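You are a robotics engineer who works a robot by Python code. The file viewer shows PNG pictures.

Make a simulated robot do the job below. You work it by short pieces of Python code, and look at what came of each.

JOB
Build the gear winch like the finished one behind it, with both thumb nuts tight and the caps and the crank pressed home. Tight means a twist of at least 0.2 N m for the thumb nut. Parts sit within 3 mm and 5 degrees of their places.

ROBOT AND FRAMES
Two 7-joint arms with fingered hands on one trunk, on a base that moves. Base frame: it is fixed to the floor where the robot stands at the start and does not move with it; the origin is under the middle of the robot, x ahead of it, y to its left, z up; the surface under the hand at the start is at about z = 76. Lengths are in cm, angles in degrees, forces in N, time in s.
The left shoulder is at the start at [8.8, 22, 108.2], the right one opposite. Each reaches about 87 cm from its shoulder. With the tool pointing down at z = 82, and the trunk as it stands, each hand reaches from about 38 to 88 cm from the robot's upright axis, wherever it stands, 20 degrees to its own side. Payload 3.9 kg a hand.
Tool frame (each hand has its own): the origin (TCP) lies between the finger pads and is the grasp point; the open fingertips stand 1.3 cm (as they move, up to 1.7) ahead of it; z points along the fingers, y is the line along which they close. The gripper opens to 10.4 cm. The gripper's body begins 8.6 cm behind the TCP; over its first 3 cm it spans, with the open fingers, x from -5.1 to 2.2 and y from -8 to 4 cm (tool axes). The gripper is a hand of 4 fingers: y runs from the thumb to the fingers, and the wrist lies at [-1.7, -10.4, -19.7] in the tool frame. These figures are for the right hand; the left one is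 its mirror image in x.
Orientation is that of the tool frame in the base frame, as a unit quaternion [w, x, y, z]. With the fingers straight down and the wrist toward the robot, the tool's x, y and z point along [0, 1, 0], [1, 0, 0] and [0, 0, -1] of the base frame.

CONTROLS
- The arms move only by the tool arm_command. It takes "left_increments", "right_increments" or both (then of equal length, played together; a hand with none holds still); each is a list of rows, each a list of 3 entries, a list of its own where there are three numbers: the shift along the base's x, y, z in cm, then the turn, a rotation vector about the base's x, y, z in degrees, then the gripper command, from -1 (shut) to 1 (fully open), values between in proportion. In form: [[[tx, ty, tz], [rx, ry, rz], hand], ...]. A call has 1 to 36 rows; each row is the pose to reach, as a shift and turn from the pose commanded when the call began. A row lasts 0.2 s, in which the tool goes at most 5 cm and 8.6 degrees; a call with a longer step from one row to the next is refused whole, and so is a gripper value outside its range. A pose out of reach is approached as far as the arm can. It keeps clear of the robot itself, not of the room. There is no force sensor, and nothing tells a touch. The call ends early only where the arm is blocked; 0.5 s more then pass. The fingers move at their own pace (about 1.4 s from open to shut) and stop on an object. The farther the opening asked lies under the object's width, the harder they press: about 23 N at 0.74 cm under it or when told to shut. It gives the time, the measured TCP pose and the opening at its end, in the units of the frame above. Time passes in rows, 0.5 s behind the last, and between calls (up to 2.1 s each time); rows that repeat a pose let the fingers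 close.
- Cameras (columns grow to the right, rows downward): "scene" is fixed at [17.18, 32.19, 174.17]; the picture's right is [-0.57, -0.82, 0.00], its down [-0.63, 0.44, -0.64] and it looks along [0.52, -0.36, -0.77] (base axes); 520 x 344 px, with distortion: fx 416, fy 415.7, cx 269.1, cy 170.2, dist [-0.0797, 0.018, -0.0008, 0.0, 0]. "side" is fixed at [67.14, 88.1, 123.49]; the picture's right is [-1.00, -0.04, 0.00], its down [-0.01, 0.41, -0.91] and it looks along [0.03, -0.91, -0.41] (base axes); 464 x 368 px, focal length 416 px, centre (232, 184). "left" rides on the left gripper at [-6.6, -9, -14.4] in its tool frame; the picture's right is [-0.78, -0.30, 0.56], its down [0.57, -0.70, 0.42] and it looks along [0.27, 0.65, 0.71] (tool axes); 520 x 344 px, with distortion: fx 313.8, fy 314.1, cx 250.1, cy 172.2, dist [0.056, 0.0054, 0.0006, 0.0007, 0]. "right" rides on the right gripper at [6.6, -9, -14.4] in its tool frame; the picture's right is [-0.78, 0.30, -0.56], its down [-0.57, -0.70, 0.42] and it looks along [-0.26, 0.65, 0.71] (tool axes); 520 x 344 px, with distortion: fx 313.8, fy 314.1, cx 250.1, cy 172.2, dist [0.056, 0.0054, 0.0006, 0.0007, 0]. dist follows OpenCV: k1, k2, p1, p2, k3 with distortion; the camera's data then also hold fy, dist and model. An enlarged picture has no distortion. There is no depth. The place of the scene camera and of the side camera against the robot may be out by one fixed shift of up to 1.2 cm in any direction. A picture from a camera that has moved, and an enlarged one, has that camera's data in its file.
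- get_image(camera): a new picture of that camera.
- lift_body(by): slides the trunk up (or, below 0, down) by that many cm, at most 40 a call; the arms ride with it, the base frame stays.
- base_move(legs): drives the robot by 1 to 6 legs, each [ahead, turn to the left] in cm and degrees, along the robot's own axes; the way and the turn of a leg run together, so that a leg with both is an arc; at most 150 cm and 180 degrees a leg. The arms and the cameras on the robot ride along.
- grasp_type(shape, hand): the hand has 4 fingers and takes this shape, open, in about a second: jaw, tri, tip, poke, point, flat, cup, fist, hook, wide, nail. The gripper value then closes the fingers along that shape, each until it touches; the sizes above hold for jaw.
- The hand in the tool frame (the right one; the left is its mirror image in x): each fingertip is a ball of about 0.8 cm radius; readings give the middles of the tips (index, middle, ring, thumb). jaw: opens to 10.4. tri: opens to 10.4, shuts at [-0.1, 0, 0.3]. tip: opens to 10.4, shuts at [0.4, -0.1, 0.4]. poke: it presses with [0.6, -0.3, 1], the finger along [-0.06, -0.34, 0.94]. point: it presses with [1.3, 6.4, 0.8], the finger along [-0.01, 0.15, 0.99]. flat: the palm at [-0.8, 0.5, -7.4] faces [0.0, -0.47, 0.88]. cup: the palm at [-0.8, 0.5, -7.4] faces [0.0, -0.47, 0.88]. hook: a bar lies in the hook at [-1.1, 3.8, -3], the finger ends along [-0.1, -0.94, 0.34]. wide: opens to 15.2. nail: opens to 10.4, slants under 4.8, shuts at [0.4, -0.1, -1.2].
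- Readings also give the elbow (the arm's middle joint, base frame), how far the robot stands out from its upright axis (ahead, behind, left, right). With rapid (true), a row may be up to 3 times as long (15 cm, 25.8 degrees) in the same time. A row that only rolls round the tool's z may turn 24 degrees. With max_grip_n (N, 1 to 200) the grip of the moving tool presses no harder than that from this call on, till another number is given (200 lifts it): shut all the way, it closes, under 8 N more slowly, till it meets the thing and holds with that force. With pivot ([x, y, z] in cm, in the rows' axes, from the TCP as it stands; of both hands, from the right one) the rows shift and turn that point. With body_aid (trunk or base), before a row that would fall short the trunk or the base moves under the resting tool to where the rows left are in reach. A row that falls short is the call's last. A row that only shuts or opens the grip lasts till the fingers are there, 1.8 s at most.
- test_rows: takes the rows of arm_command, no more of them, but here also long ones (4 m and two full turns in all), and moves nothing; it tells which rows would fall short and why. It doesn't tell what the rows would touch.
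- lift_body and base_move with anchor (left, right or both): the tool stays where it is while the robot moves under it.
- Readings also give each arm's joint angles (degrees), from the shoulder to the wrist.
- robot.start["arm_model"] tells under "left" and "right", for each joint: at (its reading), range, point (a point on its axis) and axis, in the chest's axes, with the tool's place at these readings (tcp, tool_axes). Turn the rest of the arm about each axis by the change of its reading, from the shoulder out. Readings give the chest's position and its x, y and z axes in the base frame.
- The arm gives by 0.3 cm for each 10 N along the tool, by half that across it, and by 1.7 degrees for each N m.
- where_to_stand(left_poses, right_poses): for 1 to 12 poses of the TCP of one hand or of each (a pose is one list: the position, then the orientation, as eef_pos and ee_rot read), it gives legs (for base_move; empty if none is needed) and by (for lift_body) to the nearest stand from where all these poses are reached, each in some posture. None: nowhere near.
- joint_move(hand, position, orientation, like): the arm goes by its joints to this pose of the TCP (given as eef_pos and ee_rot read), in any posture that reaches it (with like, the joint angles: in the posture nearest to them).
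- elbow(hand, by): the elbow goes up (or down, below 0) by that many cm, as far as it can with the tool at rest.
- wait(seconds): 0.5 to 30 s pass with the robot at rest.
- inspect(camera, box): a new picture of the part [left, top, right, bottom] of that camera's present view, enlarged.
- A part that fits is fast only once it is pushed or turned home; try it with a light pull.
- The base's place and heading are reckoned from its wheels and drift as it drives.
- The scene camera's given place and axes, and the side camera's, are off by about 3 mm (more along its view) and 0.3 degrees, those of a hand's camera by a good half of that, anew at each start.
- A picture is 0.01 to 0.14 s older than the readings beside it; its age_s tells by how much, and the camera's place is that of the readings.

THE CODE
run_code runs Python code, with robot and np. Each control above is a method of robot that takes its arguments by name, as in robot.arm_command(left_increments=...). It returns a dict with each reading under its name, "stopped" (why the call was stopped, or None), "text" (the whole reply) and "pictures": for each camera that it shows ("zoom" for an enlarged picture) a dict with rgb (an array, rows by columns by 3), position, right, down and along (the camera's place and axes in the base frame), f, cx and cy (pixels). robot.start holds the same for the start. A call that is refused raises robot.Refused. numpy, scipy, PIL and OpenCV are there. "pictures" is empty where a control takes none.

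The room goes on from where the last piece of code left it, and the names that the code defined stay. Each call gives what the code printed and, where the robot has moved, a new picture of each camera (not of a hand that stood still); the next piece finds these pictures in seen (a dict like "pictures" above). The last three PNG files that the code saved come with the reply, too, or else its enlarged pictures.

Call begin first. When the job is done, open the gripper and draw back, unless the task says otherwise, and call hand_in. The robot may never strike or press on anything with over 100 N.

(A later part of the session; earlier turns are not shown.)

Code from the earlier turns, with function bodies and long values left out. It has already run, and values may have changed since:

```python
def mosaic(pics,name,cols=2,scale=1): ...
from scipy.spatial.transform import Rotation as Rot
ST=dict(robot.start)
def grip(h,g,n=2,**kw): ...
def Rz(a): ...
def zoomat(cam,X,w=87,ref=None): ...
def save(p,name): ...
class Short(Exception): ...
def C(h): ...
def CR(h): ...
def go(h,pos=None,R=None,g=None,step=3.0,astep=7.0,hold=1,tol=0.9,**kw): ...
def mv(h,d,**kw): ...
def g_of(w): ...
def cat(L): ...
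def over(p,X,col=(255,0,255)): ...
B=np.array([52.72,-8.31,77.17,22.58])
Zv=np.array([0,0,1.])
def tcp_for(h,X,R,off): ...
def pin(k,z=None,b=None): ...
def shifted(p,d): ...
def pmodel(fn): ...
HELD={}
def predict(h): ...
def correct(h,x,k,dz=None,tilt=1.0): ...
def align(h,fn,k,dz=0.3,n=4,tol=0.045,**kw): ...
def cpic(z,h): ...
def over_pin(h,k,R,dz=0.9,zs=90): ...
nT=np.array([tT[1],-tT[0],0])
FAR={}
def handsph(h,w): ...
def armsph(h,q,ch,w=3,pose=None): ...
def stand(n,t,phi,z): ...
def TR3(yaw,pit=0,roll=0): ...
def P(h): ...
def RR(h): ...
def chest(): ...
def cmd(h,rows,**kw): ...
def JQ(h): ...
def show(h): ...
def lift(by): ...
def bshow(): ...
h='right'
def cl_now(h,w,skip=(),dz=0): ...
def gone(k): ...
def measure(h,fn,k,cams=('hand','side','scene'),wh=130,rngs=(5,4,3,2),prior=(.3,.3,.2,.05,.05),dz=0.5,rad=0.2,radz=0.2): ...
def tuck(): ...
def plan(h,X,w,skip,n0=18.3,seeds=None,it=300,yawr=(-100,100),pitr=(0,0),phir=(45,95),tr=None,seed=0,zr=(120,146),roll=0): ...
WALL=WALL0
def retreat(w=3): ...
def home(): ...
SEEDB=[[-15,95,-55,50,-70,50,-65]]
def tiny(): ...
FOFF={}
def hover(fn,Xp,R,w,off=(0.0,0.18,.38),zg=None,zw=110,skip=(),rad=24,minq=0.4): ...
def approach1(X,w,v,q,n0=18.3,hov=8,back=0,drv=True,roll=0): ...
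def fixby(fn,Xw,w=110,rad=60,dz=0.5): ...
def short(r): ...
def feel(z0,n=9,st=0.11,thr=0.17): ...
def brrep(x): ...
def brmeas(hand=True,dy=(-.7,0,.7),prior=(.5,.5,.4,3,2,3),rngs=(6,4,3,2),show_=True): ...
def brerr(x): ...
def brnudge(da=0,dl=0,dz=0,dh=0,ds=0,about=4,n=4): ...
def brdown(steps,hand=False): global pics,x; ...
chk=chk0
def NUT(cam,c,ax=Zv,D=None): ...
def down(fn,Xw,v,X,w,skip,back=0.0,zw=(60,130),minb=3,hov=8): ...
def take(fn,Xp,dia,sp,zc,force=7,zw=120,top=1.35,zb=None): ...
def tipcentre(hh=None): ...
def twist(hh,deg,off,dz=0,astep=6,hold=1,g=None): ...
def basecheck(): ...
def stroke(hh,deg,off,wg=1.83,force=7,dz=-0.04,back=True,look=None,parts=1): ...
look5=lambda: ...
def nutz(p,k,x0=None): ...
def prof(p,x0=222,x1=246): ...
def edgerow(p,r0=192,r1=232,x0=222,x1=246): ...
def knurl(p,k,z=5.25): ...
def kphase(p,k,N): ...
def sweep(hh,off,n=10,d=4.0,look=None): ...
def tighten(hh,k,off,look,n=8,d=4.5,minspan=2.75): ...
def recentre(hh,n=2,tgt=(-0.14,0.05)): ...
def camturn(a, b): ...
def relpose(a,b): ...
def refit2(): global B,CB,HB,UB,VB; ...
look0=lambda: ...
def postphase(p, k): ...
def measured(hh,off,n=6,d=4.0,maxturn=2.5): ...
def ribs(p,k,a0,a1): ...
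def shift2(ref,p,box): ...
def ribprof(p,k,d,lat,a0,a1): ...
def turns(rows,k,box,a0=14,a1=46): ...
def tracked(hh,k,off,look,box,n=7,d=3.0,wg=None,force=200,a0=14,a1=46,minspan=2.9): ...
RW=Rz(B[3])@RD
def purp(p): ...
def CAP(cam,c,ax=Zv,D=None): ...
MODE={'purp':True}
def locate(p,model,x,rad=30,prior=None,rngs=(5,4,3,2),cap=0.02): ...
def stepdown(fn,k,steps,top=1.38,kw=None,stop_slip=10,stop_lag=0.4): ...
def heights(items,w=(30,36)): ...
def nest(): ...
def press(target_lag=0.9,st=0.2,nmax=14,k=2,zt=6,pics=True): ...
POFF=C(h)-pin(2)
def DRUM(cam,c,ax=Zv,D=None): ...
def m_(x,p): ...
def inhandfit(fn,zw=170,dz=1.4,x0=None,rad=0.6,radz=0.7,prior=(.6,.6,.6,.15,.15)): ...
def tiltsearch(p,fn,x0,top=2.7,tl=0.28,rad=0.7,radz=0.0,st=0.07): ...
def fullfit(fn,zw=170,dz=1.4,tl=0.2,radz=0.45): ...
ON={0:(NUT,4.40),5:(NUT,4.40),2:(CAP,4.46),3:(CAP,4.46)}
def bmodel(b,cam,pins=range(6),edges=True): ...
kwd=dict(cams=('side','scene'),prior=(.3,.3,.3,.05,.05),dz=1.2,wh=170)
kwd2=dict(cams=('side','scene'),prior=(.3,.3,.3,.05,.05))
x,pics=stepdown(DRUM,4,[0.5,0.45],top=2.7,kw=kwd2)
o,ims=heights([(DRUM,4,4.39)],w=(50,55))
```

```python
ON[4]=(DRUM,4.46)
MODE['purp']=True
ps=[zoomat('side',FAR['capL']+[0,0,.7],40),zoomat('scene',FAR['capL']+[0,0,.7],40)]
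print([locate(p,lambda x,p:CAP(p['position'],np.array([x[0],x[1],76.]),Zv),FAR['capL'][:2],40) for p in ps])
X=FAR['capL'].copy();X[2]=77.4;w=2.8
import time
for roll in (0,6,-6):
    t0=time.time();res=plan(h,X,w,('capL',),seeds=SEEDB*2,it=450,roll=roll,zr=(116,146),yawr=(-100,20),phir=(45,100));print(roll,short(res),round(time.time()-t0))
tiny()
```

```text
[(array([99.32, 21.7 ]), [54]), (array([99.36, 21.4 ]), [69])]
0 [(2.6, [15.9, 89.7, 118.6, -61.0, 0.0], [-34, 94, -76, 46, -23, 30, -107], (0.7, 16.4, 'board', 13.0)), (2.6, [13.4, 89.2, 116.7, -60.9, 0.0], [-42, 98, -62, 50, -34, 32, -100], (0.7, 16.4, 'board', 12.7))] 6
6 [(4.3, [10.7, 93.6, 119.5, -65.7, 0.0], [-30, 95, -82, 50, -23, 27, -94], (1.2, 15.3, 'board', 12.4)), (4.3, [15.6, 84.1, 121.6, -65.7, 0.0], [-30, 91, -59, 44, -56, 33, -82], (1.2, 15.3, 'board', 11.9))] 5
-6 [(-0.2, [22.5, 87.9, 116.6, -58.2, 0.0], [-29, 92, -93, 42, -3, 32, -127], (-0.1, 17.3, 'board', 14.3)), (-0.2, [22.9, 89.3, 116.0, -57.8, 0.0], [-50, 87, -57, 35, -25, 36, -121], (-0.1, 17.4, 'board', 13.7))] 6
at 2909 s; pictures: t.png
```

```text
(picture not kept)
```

```python
for roll,pit in ((6,4),(8,4),(8,6),(4,8)):
    res=plan(h,X,w,('capL',),seeds=SEEDB,it=450,roll=roll,pitr=(pit,pit),zr=(118,146),yawr=(-100,20),phir=(45,100));print(roll,pit,short(res))
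    s_,v,q,c_=res[0];S=armsph(h,q,stand(18.3,v[0],v[1],v[2]),w);d=WALL-S[:,:3]@nT-S[:,3];k=np.argsort(d)[:4];print([(int(i),round(d[i],1),(handsph(h,w)[i].round(1).tolist() if i<len(handsph(h,w)) else None)) for i in k])
    R=TR3(v[3],v[4],roll);print('tip heights',[round(float((R@np.array(t))[2]),2) for t in ([.84,1.3,.32],[-1.1,1.1,.28],[0,-1.2,.2])])
tiny()
```

```text
6 4 [(4.9, [18.4, 86.6, 118.0, -66.9, 4.0], [-36, 97, -67, 50, -44, 28, -84], (1.4, 15.3, 'board', 14.0))]
[(2, np.float64(1.1), [1.0, 3.5, -2.8, 1.0]), (25, np.float64(1.2), [7.0, -10.0, -15.3, 2.3]), (1, np.float64(1.3), [0.9, 2.8, -1.0, 0.8]), (0, np.float64(1.4), [0.9, 2.2, 0.4, 0.8])]
tip heights [-0.14, -0.32, -0.28]
8 4 [(5.3, [13.6, 89.7, 118.7, -68.9, 4.0], [-31, 97, -71, 51, -47, 30, -76], (1.5, 14.9, 'board', 13.9))]
[(25, np.float64(1.5), [7.0, -10.0, -15.3, 2.3]), (2, np.float64(1.5), [1.0, 3.5, -2.8, 1.0]), (1, np.float64(1.7), [0.9, 2.8, -1.0, 0.8]), (0, np.float64(1.7), [0.9, 2.2, 0.4, 0.8])]
tip heights [-0.11, -0.35, -0.28]
8 6 [(5.6, [12.8, 93.5, 119.9, -68.2, 6.0], [-34, 92, -72, 47, -46, 29, -75], (1.6, 14.9, 'board', 14.1))]
[(2, np.float64(1.6), [1.0, 3.5, -2.8, 1.0]), (0, np.float64(1.7), [0.9, 2.2, 0.4, 0.8]), (1, np.float64(1.7), [0.9, 2.8, -1.0, 0.8]), (25, np.float64(1.9), [7.0, -10.0, -15.3, 2.3])]
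tip heights [-0.06, -0.31, -0.32]
4 8 [(4.4, [8.4, 98.0, 120.0, -64.7, 8.0], [-41, 88, -58, 42, -56, 37, -75], (1.3, 15.6, 'board', 13.6))]
[(2, np.float64(1.3), [1.0, 3.5, -2.8, 1.0]), (1, np.float64(1.6), [0.9, 2.8, -1.0, 0.8]), (3, np.float64(1.6), [1.1, 3.1, -5.2, 1.0]), (0, np.float64(1.7), [0.9, 2.2, 0.4, 0.8])]
tip heights [-0.08, -0.2, -0.36]
at 2909 s; pictures: t.png
```

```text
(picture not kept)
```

```python
FAR['capL']=np.array([99.34,21.55,76.]);X=FAR['capL'].copy();X[2]=77.4;w=2.6;roll=5
res=plan(h,X,w,('capL',),seeds=SEEDB,it=600,roll=roll,pitr=(3,3),zr=(120,146),yawr=(-100,20),phir=(70,90),tr=(0,20));print(short(res))
s_,v,q,c_=res[0];assert s_>4
grip(h,g_of(w),1,max_grip_n=7)
tuck();o=approach1(X,w,v,q,back=4,roll=roll);save(o,'a.png');bshow()
```

```text
[(4.6, [6.6, 84.3, 123.7, -65.6, 3.0], [1, 90, -85, 42, -66, 41, -70], (1.3, 15.4, 'board', 11.9))]
base nt [18.06  6.08] phi 82.1 chest z 135.1
top [  7. 124. -84.  89. -83.  43. -50.] 0.01
right [ 89.82  19.97 114.07] nt [91.97  2.88] open 2.74 J [4, 124, -82, 89, -81, 43, -50]
base nt [18.06  6.08] phi 82.0 chest z 147.9
at 2932 s; pictures: scene, right, left, side, a.png
```

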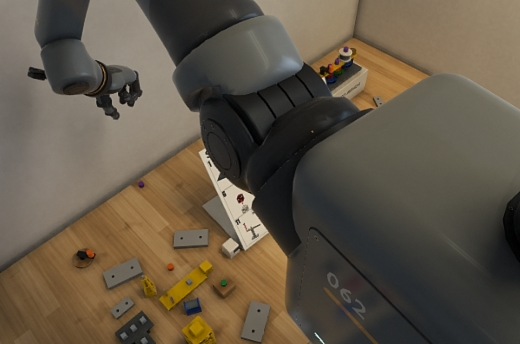

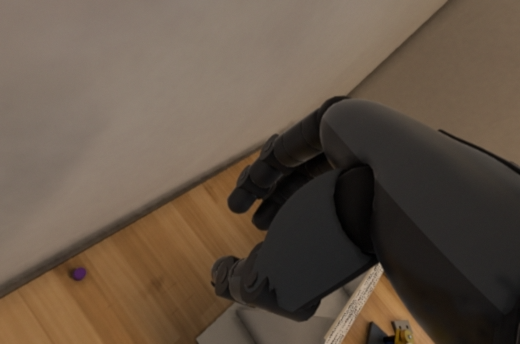

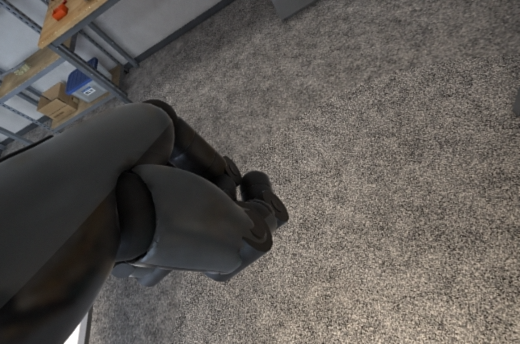

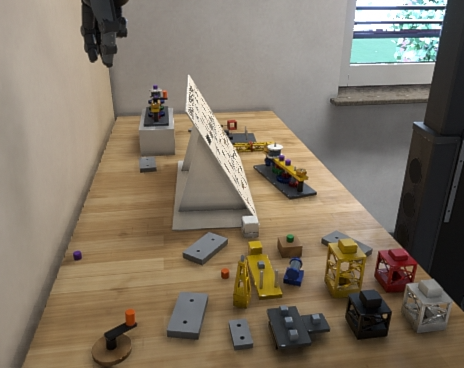

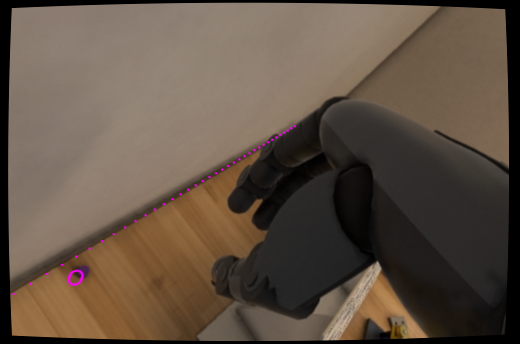

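```python
def down(fn,Xw,v,X,w,skip,back=0.0,zw=(60,130),minb=3,hov=8,roll=0):
    o1=fixby(fn,Xw,zw[0],70);R=TR3(v[3],v[4],roll);dzc=chest()[0][2]-v[2]
    go(h,X+[0,0,hov+dzc]-nT*back,R,step=2);cs=[cl_now(h,w,skip,-d) for d in np.linspace(0,dzc,6)];print(' descent',min(c[0] for c in cs),min(c[1] for c in cs),min(c[3] for c in cs))
    if min(c[0] for c in cs)<1.8 or min(c[1] for c in cs)<1.5 or min(c[3] for c in cs)<minb: save(o1,'a.png');raise Short('tight')
    lift(-dzc);o2=fixby(fn,Xw,zw[1],50);show(h);return R,[o1,o2]
R_,os0=down(CAP,FAR['capL'],v,X,w,('capL',),back=4,zw=(70,130),roll=roll)
mosaic(os0,'a.png');print(cl_now(h,w,('capL',)),P(h)-C(h))
```

```text
shift [ 0.28 -1.16  0.  ] [69]
 descent 5.3 12.7 13.1
 shift [-0.07 -0.07  0.  ] [73]
right [95.41 20.9  85.45] nt [97.63  2.76] open 2.74 J [5, 110, -86, 69, -76, 42, -60]
(5.2, 12.8, 'board', 13.2) [-0.07  0.03  0.05]
at 2937 s; pictures: scene, right, left, side, a.png
```

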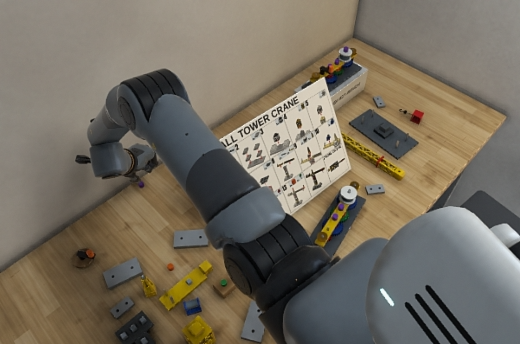

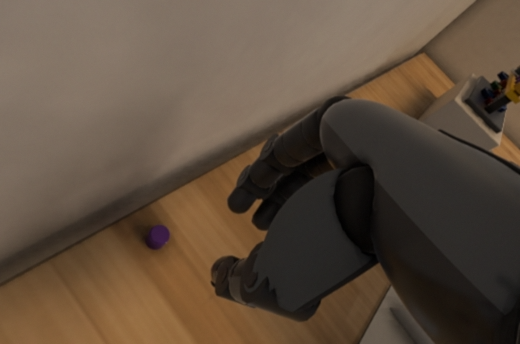

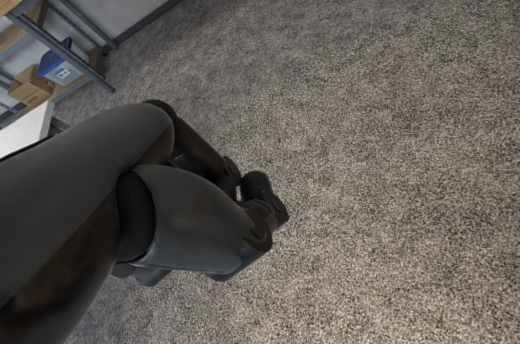

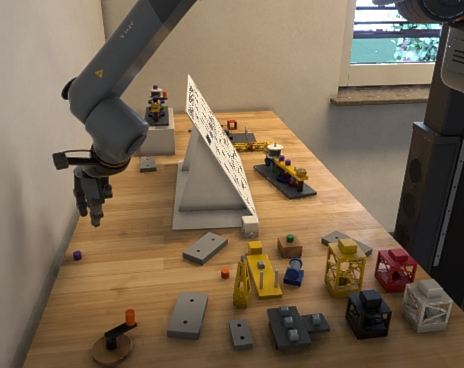

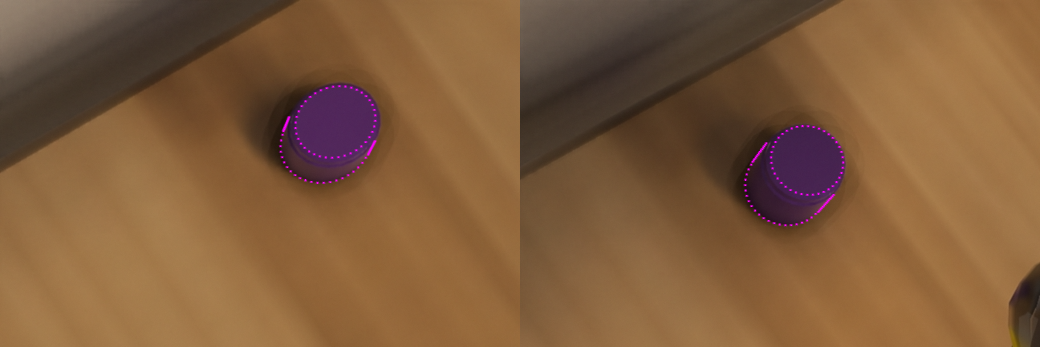

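```python
t=tcp_for(h,np.r_[FAR['capL'][:2],77.8-0.38],R_,(0,0.18,.38))+[0,0,4.5]
for b in (1.5,0.7,0):
    go(h,t-nT*b,R_,step=0.8,hold=2);print(b,(P(h)-C(h)).round(2),np.degrees(Rot.from_matrix(RR(h)@CR(h).T).as_rotvec()).round(2),cl_now(h,w,('capL',)),JQ(h))
Xp,os_=hover(CAP,FAR['capL'],R_,w,zg=77.85,skip=('capL',),zw=100)
mosaic(os_+[zoomat('side',Xp+[0,0,1],45)],'a.png',cols=3);print(JQ(h),P(h),C(h),ST['right_fingertips'])
```

```text
1.5 [-0.19  0.08 -0.05] [-0.11  0.2  -0.04] (3.0, 14.5, 'board', 14.0) [  5.1 101.7 -85.4  57.5 -73.   42.  -63.9]
0.7 [-0.14  0.03 -0.03] [-0.07  0.1  -0.04] (2.2, 15.3, 'board', 14.1) [  4.9 100.3 -85.1  54.5 -71.4  42.4 -66.3]
0 [-0.02  0.02 -0.1 ] [-0.07  0.1  -0.04] (1.4, 16.0, 'board', 14.1) [  4.7  99.  -84.9  51.7 -69.9  42.9 -68.4]
 seen [0.02 0.18] [61]
 clear (1.4, 15.4, 'board', 11.9)
 part [99.31 21.37] [88] off [-0.25  0.26]
 part [99.28 21.32] [83] off [-0.05  0.03]
[  4.6  90.4 -84.9  43.2 -70.4  42.3 -68.5] [99.06 21.71 77.72] [99.17 21.52 77.84] [[0.89, 2.1, 0.48], [-1.07, 2.1, 0.41], [-2.97, -0.69, -5.38], [-0.04, -2.2, 0.32]]
at 2944 s; pictures: scene, right, side, a.png
```

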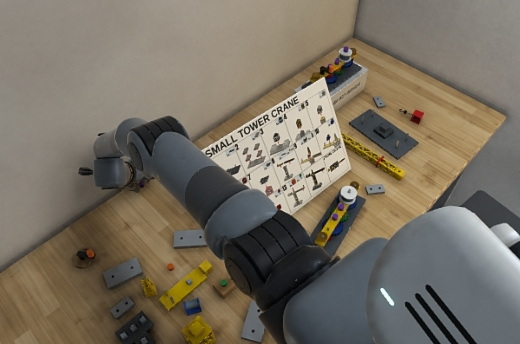

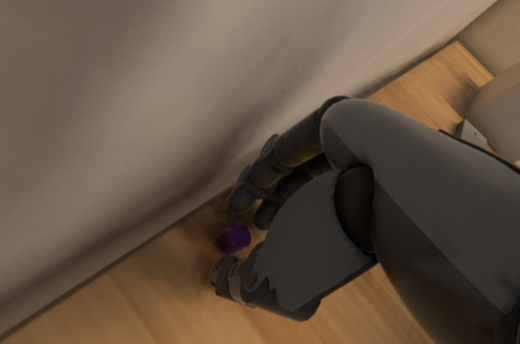

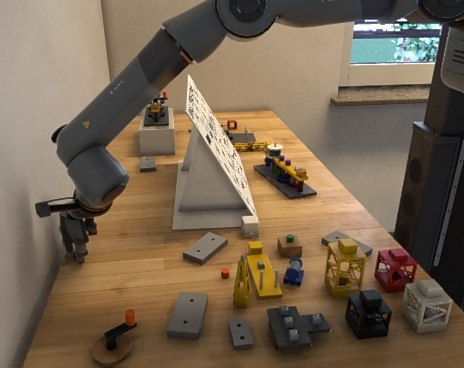

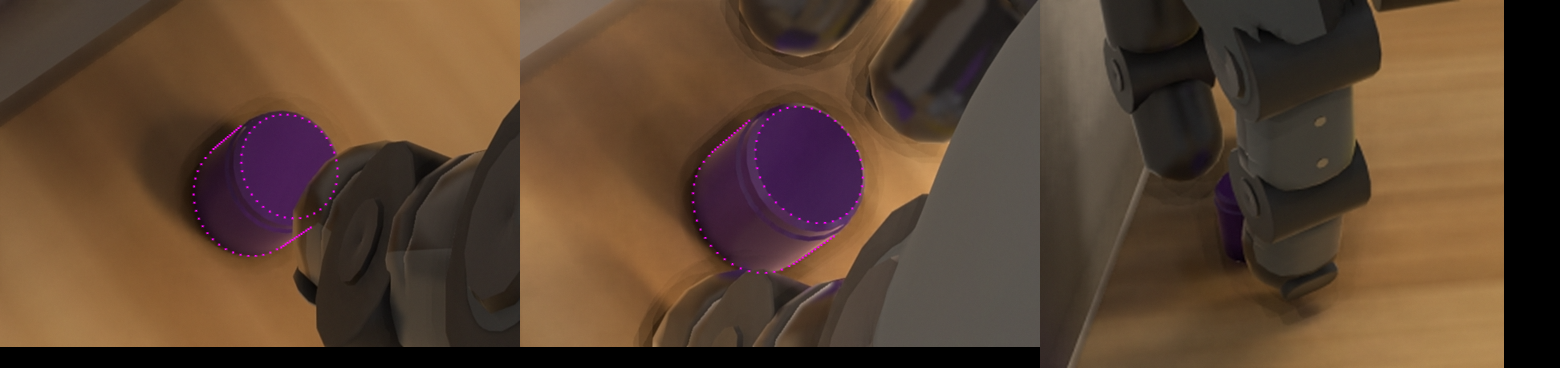

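```python
feel(77.75,n=7,st=0.1,thr=0.15)
zc=max(C(h)[2]+0.2,77.25);print('zc',zc)
take(CAP,Xp,1.6,2.12,zc,force=7,zw=100,top=1.38)
print(HELD[h])
```

```text
feel [-0.14 -0.02 -0.1 ] [[77.65, -0.02], [77.55, -0.1], [77.45, -0.04], [77.35, 0.07], [77.25, 0.01], [77.15, 0.32]]
zc 77.35000000000004
 z 77.46 77.25 span 2.5 [[0.8, 1.25, 0.43], [-1.06, 1.25, 0.3], [-3.02, -0.54, -6.14], [-0.03, -1.25, 0.17]]
 span 2.5 [[0.8, 1.25, 0.43], [-1.06, 1.25, 0.3], [-3.09, -0.53, -6.24], [-0.03, -1.25, 0.17]]
 in hand moved [-0.03 -0.07] [46]
(array([-0.19,  0.21,  1.25]), array([ 0.09,  0.05, -0.99]))
at 2954 s; pictures: scene, right, side, a.png
```

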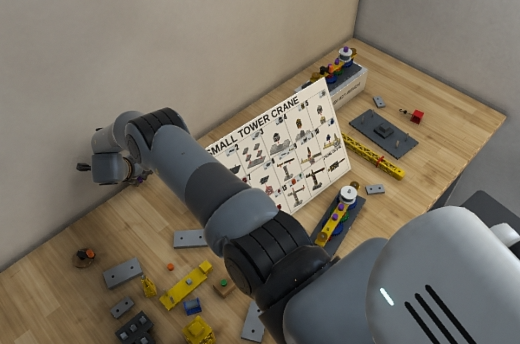

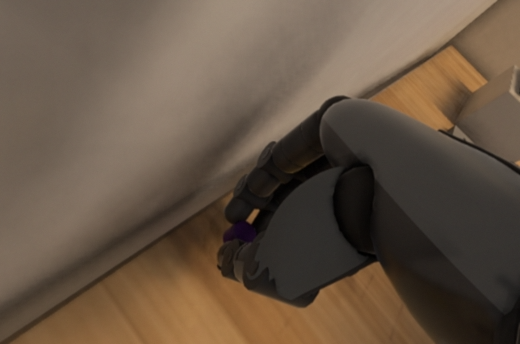

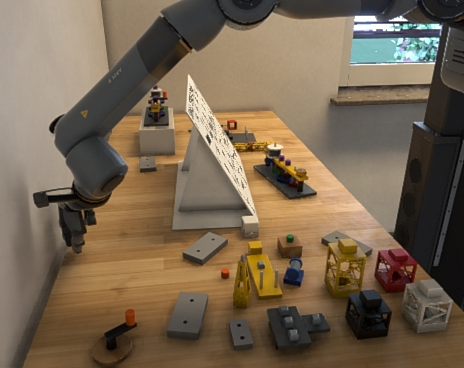

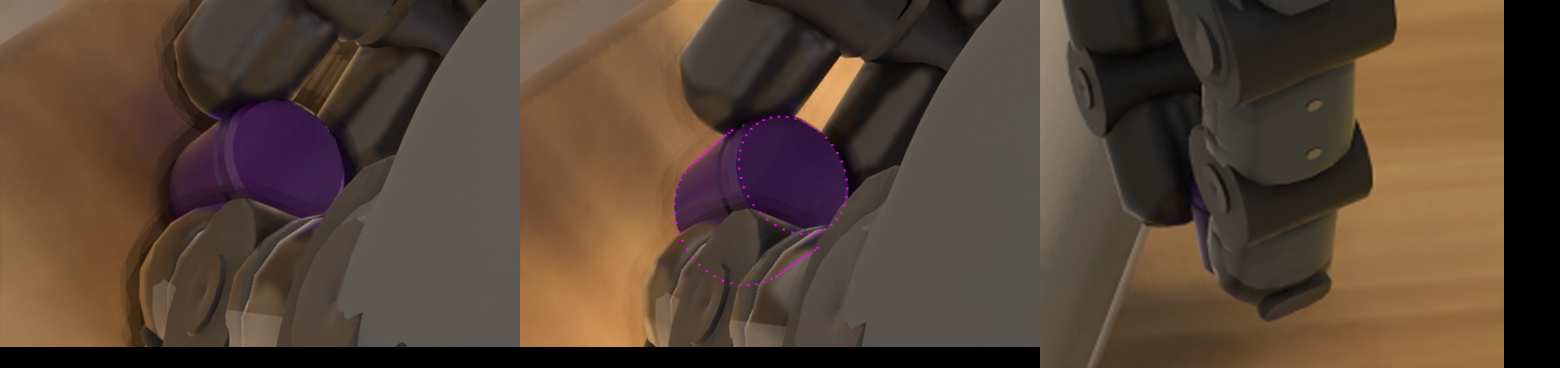

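```python
gone('capL')
mv(h,-nT*5+[0,0,1],step=1.0);chk();mv(h,[0,0,4],step=1.5);chk();retreat(3);o=home();save(o,'a.png');print(JQ(h),P(h)-C(h))
```

```text
ok  (5, -9, 0.34) 2.41; ok  (4, -10, 0.37) 2.37;ascent 6.3 11.8 12.3
 ok lift (3, -13, 0.33) 2.4; ok j0 (7, -14, 0.26) 2.4; ok j1 (6, -15, 0.23) 2.34; ok j2 (3, -11, 0.29) 2.46; ok j3 (2, -18, 0.27) 2.33; ok j4 (-30, -103, 0.22) 2.26; ok j5 (2, -9, 0.24) 2.26; ok j6 (-34, -97, 0.24) 2.26; ok j7 (5, -12, 0.23) 2.29;base nt [ 1.17 -0.74] phi -9.0 chest z 135.1
 ok home (7, -15, 0.26) 2.31; loc [-0.46  1.09 -0.57] ratio 1.41 [454]
base nt [ 1.17 -2.41] phi -8.5 chest z 129.1
 loc [-0.05 -0.01 -0.37] ratio 1.39 [331]
 ok  (8, -11, 0.37) 2.39;[ -6.7  51.4 -16.2 126.   36.1 -60.   16.9] [0.02 0.14 0.01]
at 2987 s; pictures: scene, right, left, side, a.png
```

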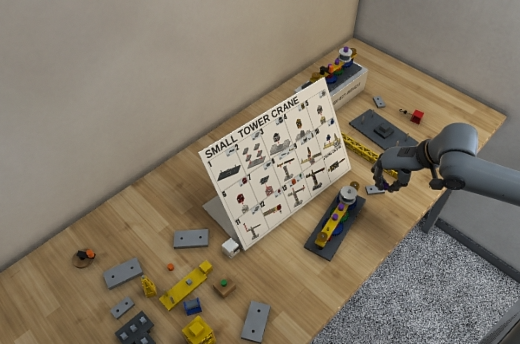

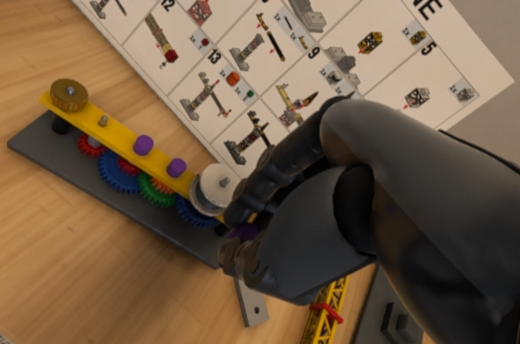

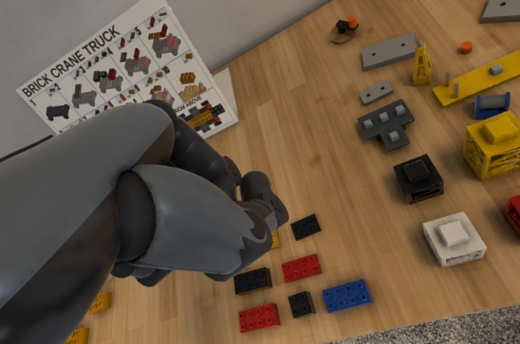

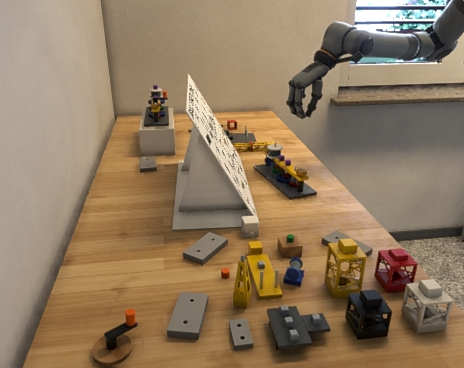

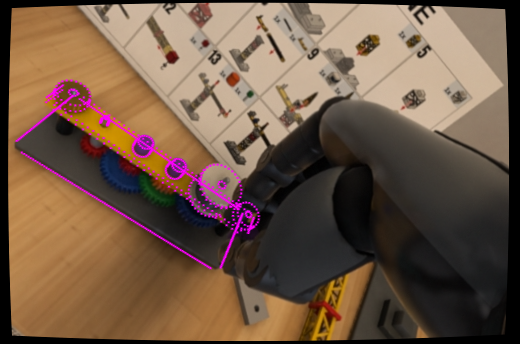

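```python
over_pin(h,4,Rz(-12)@RW,dz=1.3,zs=92)
x0=predict(h)
x,pics=measure(h,CAP,4,rad=0.55,radz=0.4,cams=('side','scene'),prior=(.3,.3,.3,.12,.12))
ps=[cpic(zoomat(h,x[:3]+[0,0,.6],90),h),zoomat('side',x[:3]+[0,0,.3],26),zoomat('scene',x[:3]+[0,0,.3],30)]
ps[1]=shifted(ps[1],FOFF['side']);ps[2]=shifted(ps[2],FOFF['scene'])
mosaic([over(p,pmodel(CAP)(x,p)[0]) for p in ps]+ps,'a.png',cols=3);print(x-x0,np.degrees(x0[3:]))
```

```text
part-pin [-0.16  0.05  1.18] tilt [ 2.7 -4. ] inl [48, 56] 
[-0.16  0.05 -0.12  0.01 -0.16] [2.  5.5]
at 2990 s; pictures: scene, right, side, a.png
```

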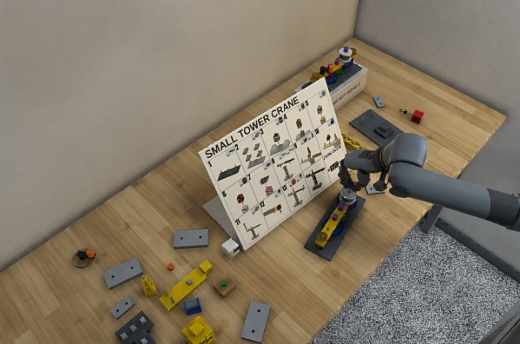

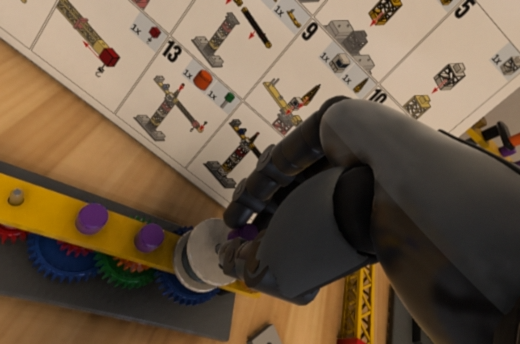

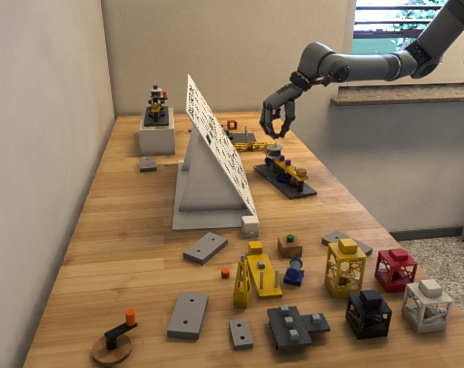

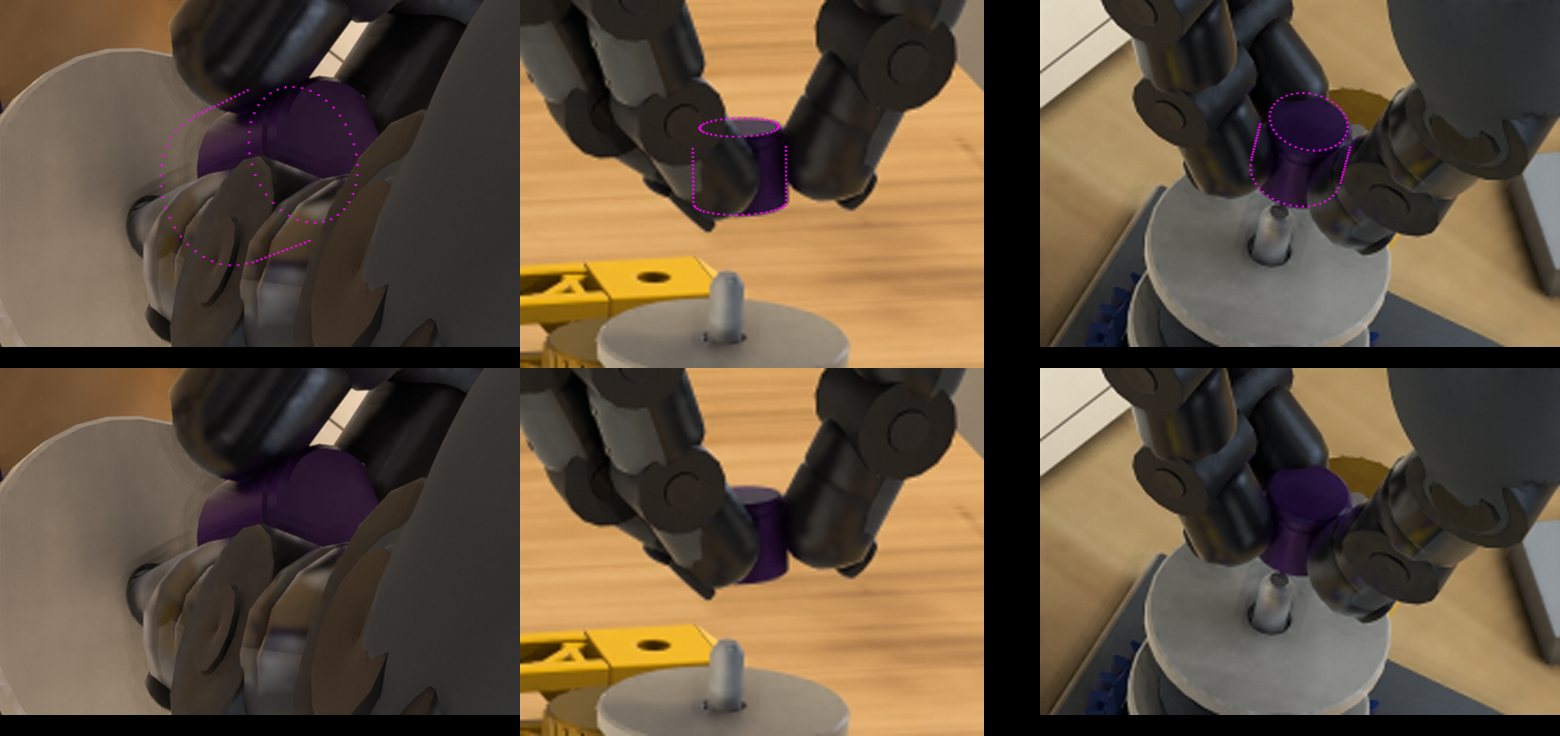

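```python
kwc=dict(cams=('side','scene'),prior=(.3,.3,.3,.06,.06))
correct(h,x,4,0.6)
x,pics=measure(h,CAP,4,**kwc);correct(h,x,4,0.35,tilt=0.6)
x,pics=align(h,CAP,4,dz=0.3,n=4,tol=0.055,cams=('side','scene'),prior=(.3,.3,.3,.03,.03))
def closeup(fn,x,name='a.png',hw=90):
    ps=[zoomat(h,x[:3]+[0,0,.6],hw),shifted(zoomat('side',x[:3]+[0,0,.3],26),FOFF['side']),shifted(zoomat('scene',x[:3]+[0,0,.3],30),FOFF['scene'])]
    mosaic([over(p,pmodel(fn)(x,p)[0]) for p in ps]+ps,name,cols=3)
closeup(CAP,x)
```

```text
part-pin [-0.06  0.06  0.64] tilt [ 0.8 -0.7] inl [36, 60] 
part-pin [ 0.05 -0.04  0.43] tilt [ 0.4 -0.7] inl [40, 46] 
part-pin [-0.02 -0.    0.22] tilt [-0.1 -0.3] inl [41, 56]
at 2992 s; pictures: scene, right, side, a.png
```

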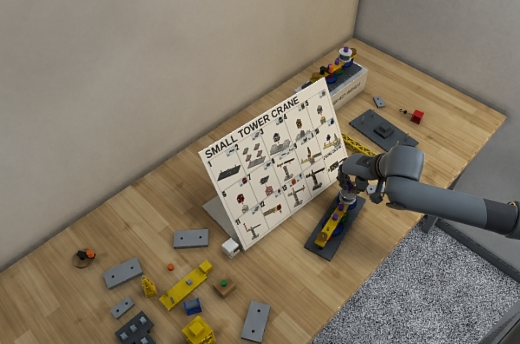

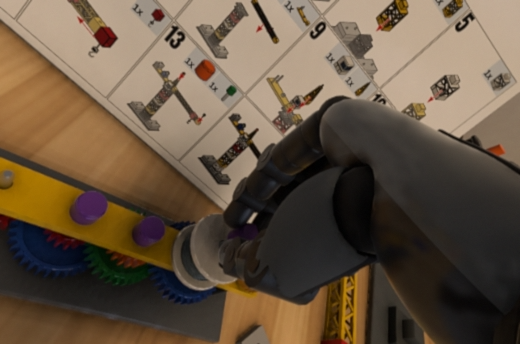

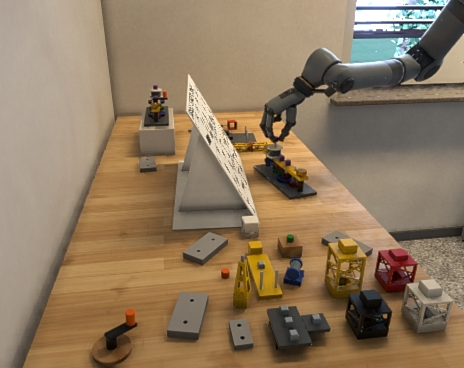

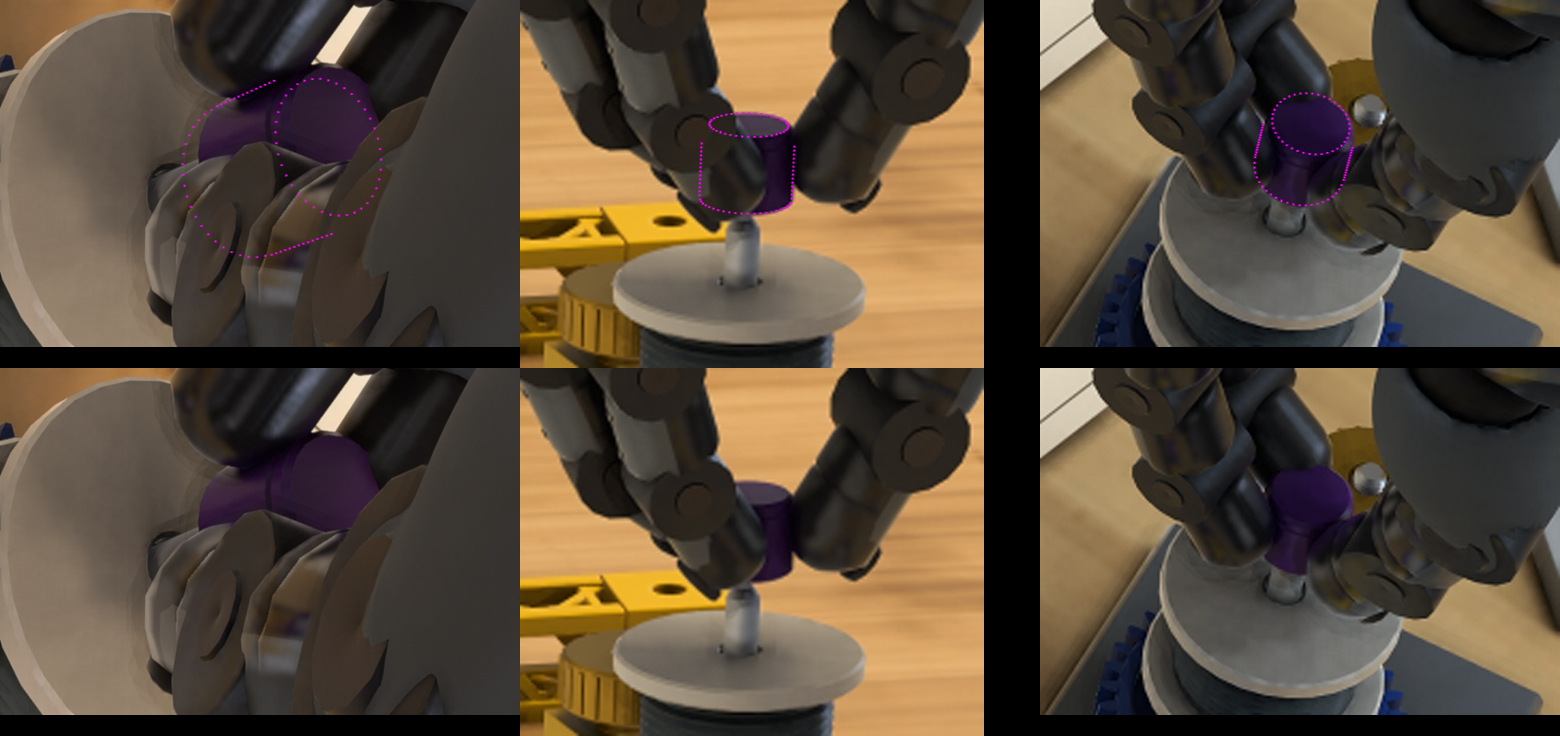

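```python
x,pics=stepdown(CAP,4,[0.4,0.25,0.2,0.2],kw=dict(cams=('side','scene'),prior=(.2,.2,.2,.02,.02)))
```

```text
C 86.69 slip (0, 0, 0.93) lag 0.02 span 2.17 part-pin [-0.04 -0.09 -0.23] tilt [-0.2 -1. ] inl [39, 48] 
 C 86.44 slip (1, -1, 0.9) lag -0.0 span 2.17 part-pin [-0.02 -0.07 -0.45] tilt [ 0.  -0.9] inl [35, 53] 
 C 86.24 slip (0, 0, 0.92) lag -0.0 span 2.17 part-pin [ 0.02 -0.05 -0.62] tilt [-0.8 -0.7] inl [38, 61] 
 C 86.04 slip (1, -1, 0.91) lag 0.05 span 2.17 part-pin [ 0.01 -0.07 -0.79] tilt [-0.2 -0.6] inl [40, 50]
at 2996 s; pictures: scene, right, side, a.png
```

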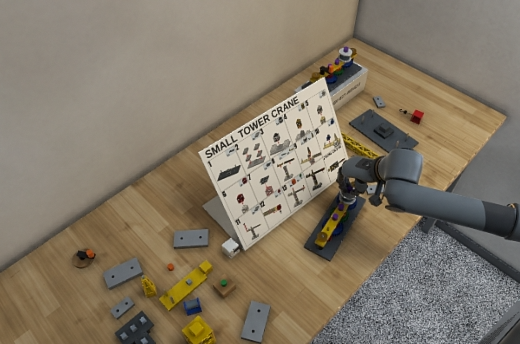

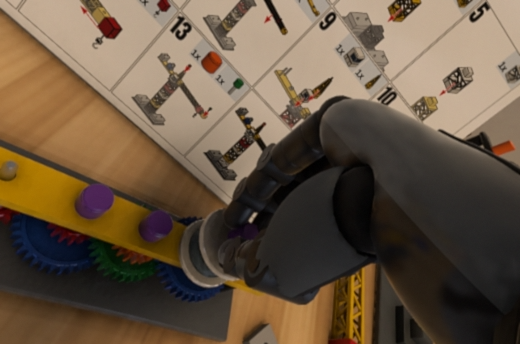

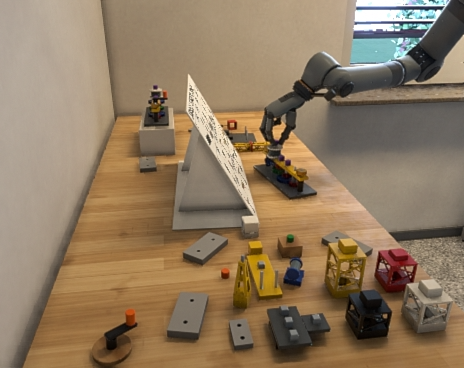

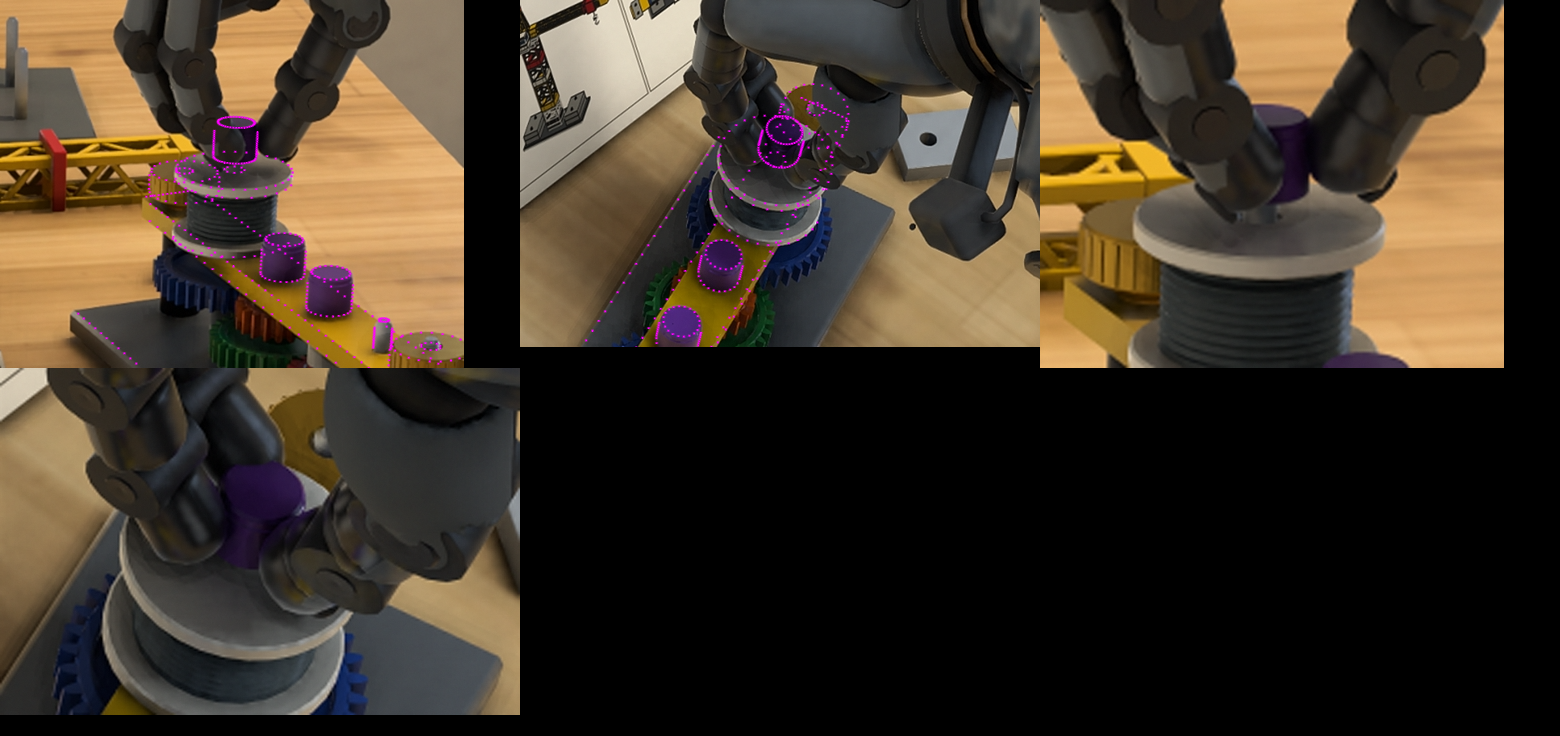

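```python
mv(h,[0,0,-0.08],hold=1);grip(h,g_of(2.8),3);mv(h,[0,0,5],step=1,hold=1);go(h,[C(h)[0]-2,C(h)[1]-3,95],RW)
o,ims=heights([(CAP,4,7.2)]);BEF=ims
grip(h,-1,6,max_grip_n=200)
ztop=o[0][2]+1.38
go(h,np.r_[(pin(4)+POFF)[:2]-[0.15,0],ztop+4],RW);go(h,np.r_[C(h)[:2],ztop+1.8],step=0.8,hold=2);print(ST['right_fingertips'])
mosaic([zoomat(h,pin(4,8.8),100),zoomat('side',pin(4,8.8),30),zoomat('scene',pin(4,8.8),36)],'a.png',cols=3);print(P(h),C(h))
```

```text
4 height 7.239 [-0.03  0.01] [-0.1 -0.1] [59, 76]
[[0.73, 0.44, 0.33], [-1.09, -0.08, 0.24], [-2.98, -0.5, -6.36], [0.04, -0.28, 0.23]]
[ 58.53 -22.3   87.74] [ 58.59 -22.35  87.59]
at 3007 s; pictures: scene, right, side, a.png
```

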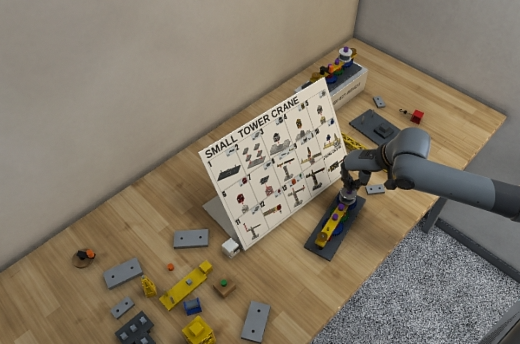

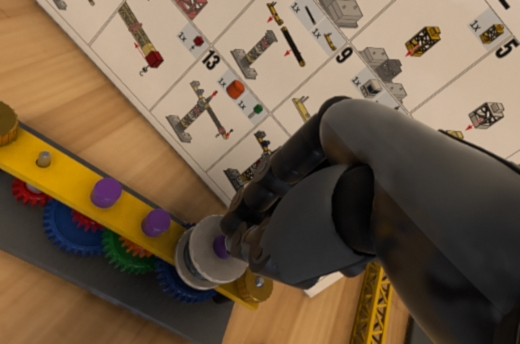

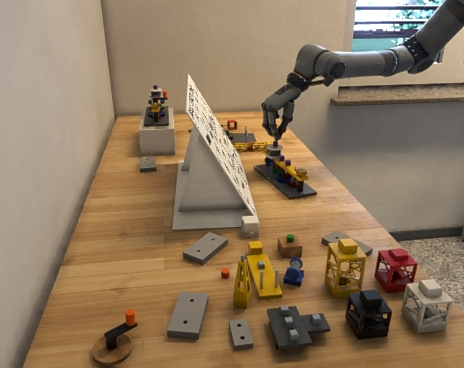

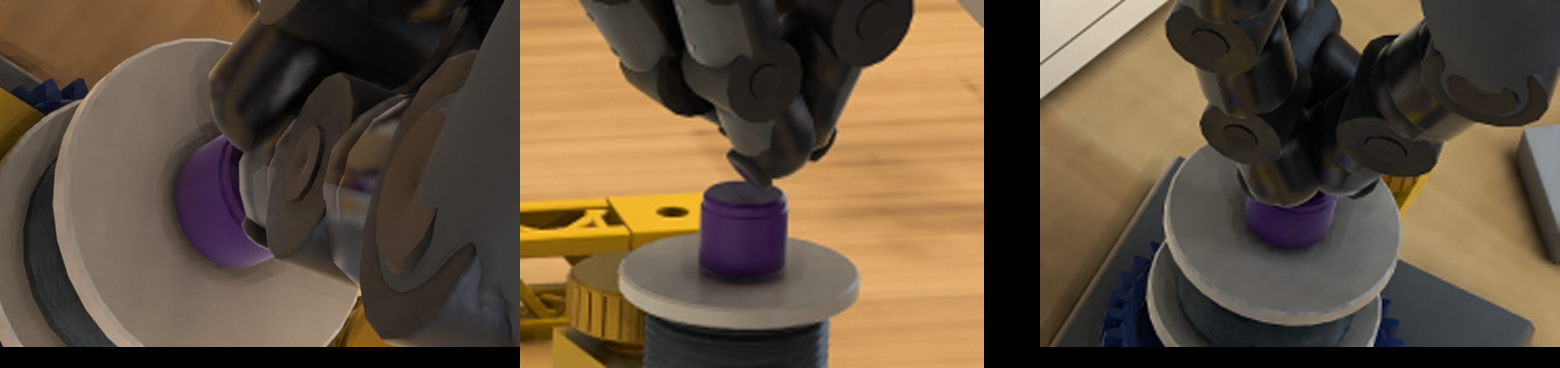

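```python
mv(h,[0.3,0.03,0],hold=1)
L=press(0.95,nmax=10)
p1=zoomat('side',pin(4,8.8),30);p2=zoomat('scene',pin(4,8.8),36)
cmd(h,[[[0,0,0],[0,0,0],-1]]*3)
mv(h,[0,0,2.6],step=0.5,hold=1,tol=2);go(h,[C(h)[0],C(h)[1],94],step=2);go(h,[52,-25,97],g=g_of(2.8))
o,ims=heights([(CAP,4,7.2)]);heights([(CAP,2,4.39),(CAP,3,4.39)]);heights([(DRUM,4,4.39)],w=(50,55))
mosaic([p1,p2,BEF[0],ims[0]],'a.png',cols=2,scale=1.3)
```

```text
87.39 P [ 58.89 -22.28  87.39] lag [-0.    0.05  0.  ] tips [ 0.44 -0.08 -0.3 ] [0.33 0.24 0.08] None
87.19 P [ 58.98 -22.34  87.17] lag [ 0.09 -0.02 -0.02] tips [ 0.44 -0.08 -0.3 ] [0.33 0.24 0.08] None
86.99 P [ 58.91 -22.14  86.96] lag [ 0.02  0.18 -0.03] tips [ 0.44 -0.08 -0.32] [0.33 0.24 0.25] None
86.79 P [ 58.9  -22.13  86.93] lag [0.01 0.19 0.14] tips [ 0.44 -0.08 -0.32] [0.33 0.24 0.25] None
86.59 P [ 58.92 -22.26  87.  ] lag [0.03 0.06 0.41] tips [ 0.44 -0.08 -0.28] [0.33 0.24 0.17] None
86.39 P [ 58.95 -22.27  87.  ] lag [0.06 0.06 0.61] tips [ 0.44 -0.08 -0.28] [0.33 0.24 0.17] None
86.19 P [ 58.93 -22.23  86.99] lag [0.04 0.09 0.8 ] tips [ 0.44 -0.08 -0.28] [0.33 0.24 0.17] None
85.99 P [ 58.94 -22.21  86.99] lag [0.05 0.11 1.  ] tips [ 0.44 -0.08 -0.28] [0.33 0.24 0.17] None
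4 height 7.229 [-0.    0.03] [-1.4  0.1] [47, 58]
2 height 4.463 [-0.02  0.01] [ 0.4 -0. ] [69, 68]
3 height 4.457 [0.   0.01] [0.1 0. ] [70, 55]
4 height 4.454 [0.02 0.03] [0.2 0.4] [70, 93]
at 3020 s; pictures: scene, right, side, a.png
```

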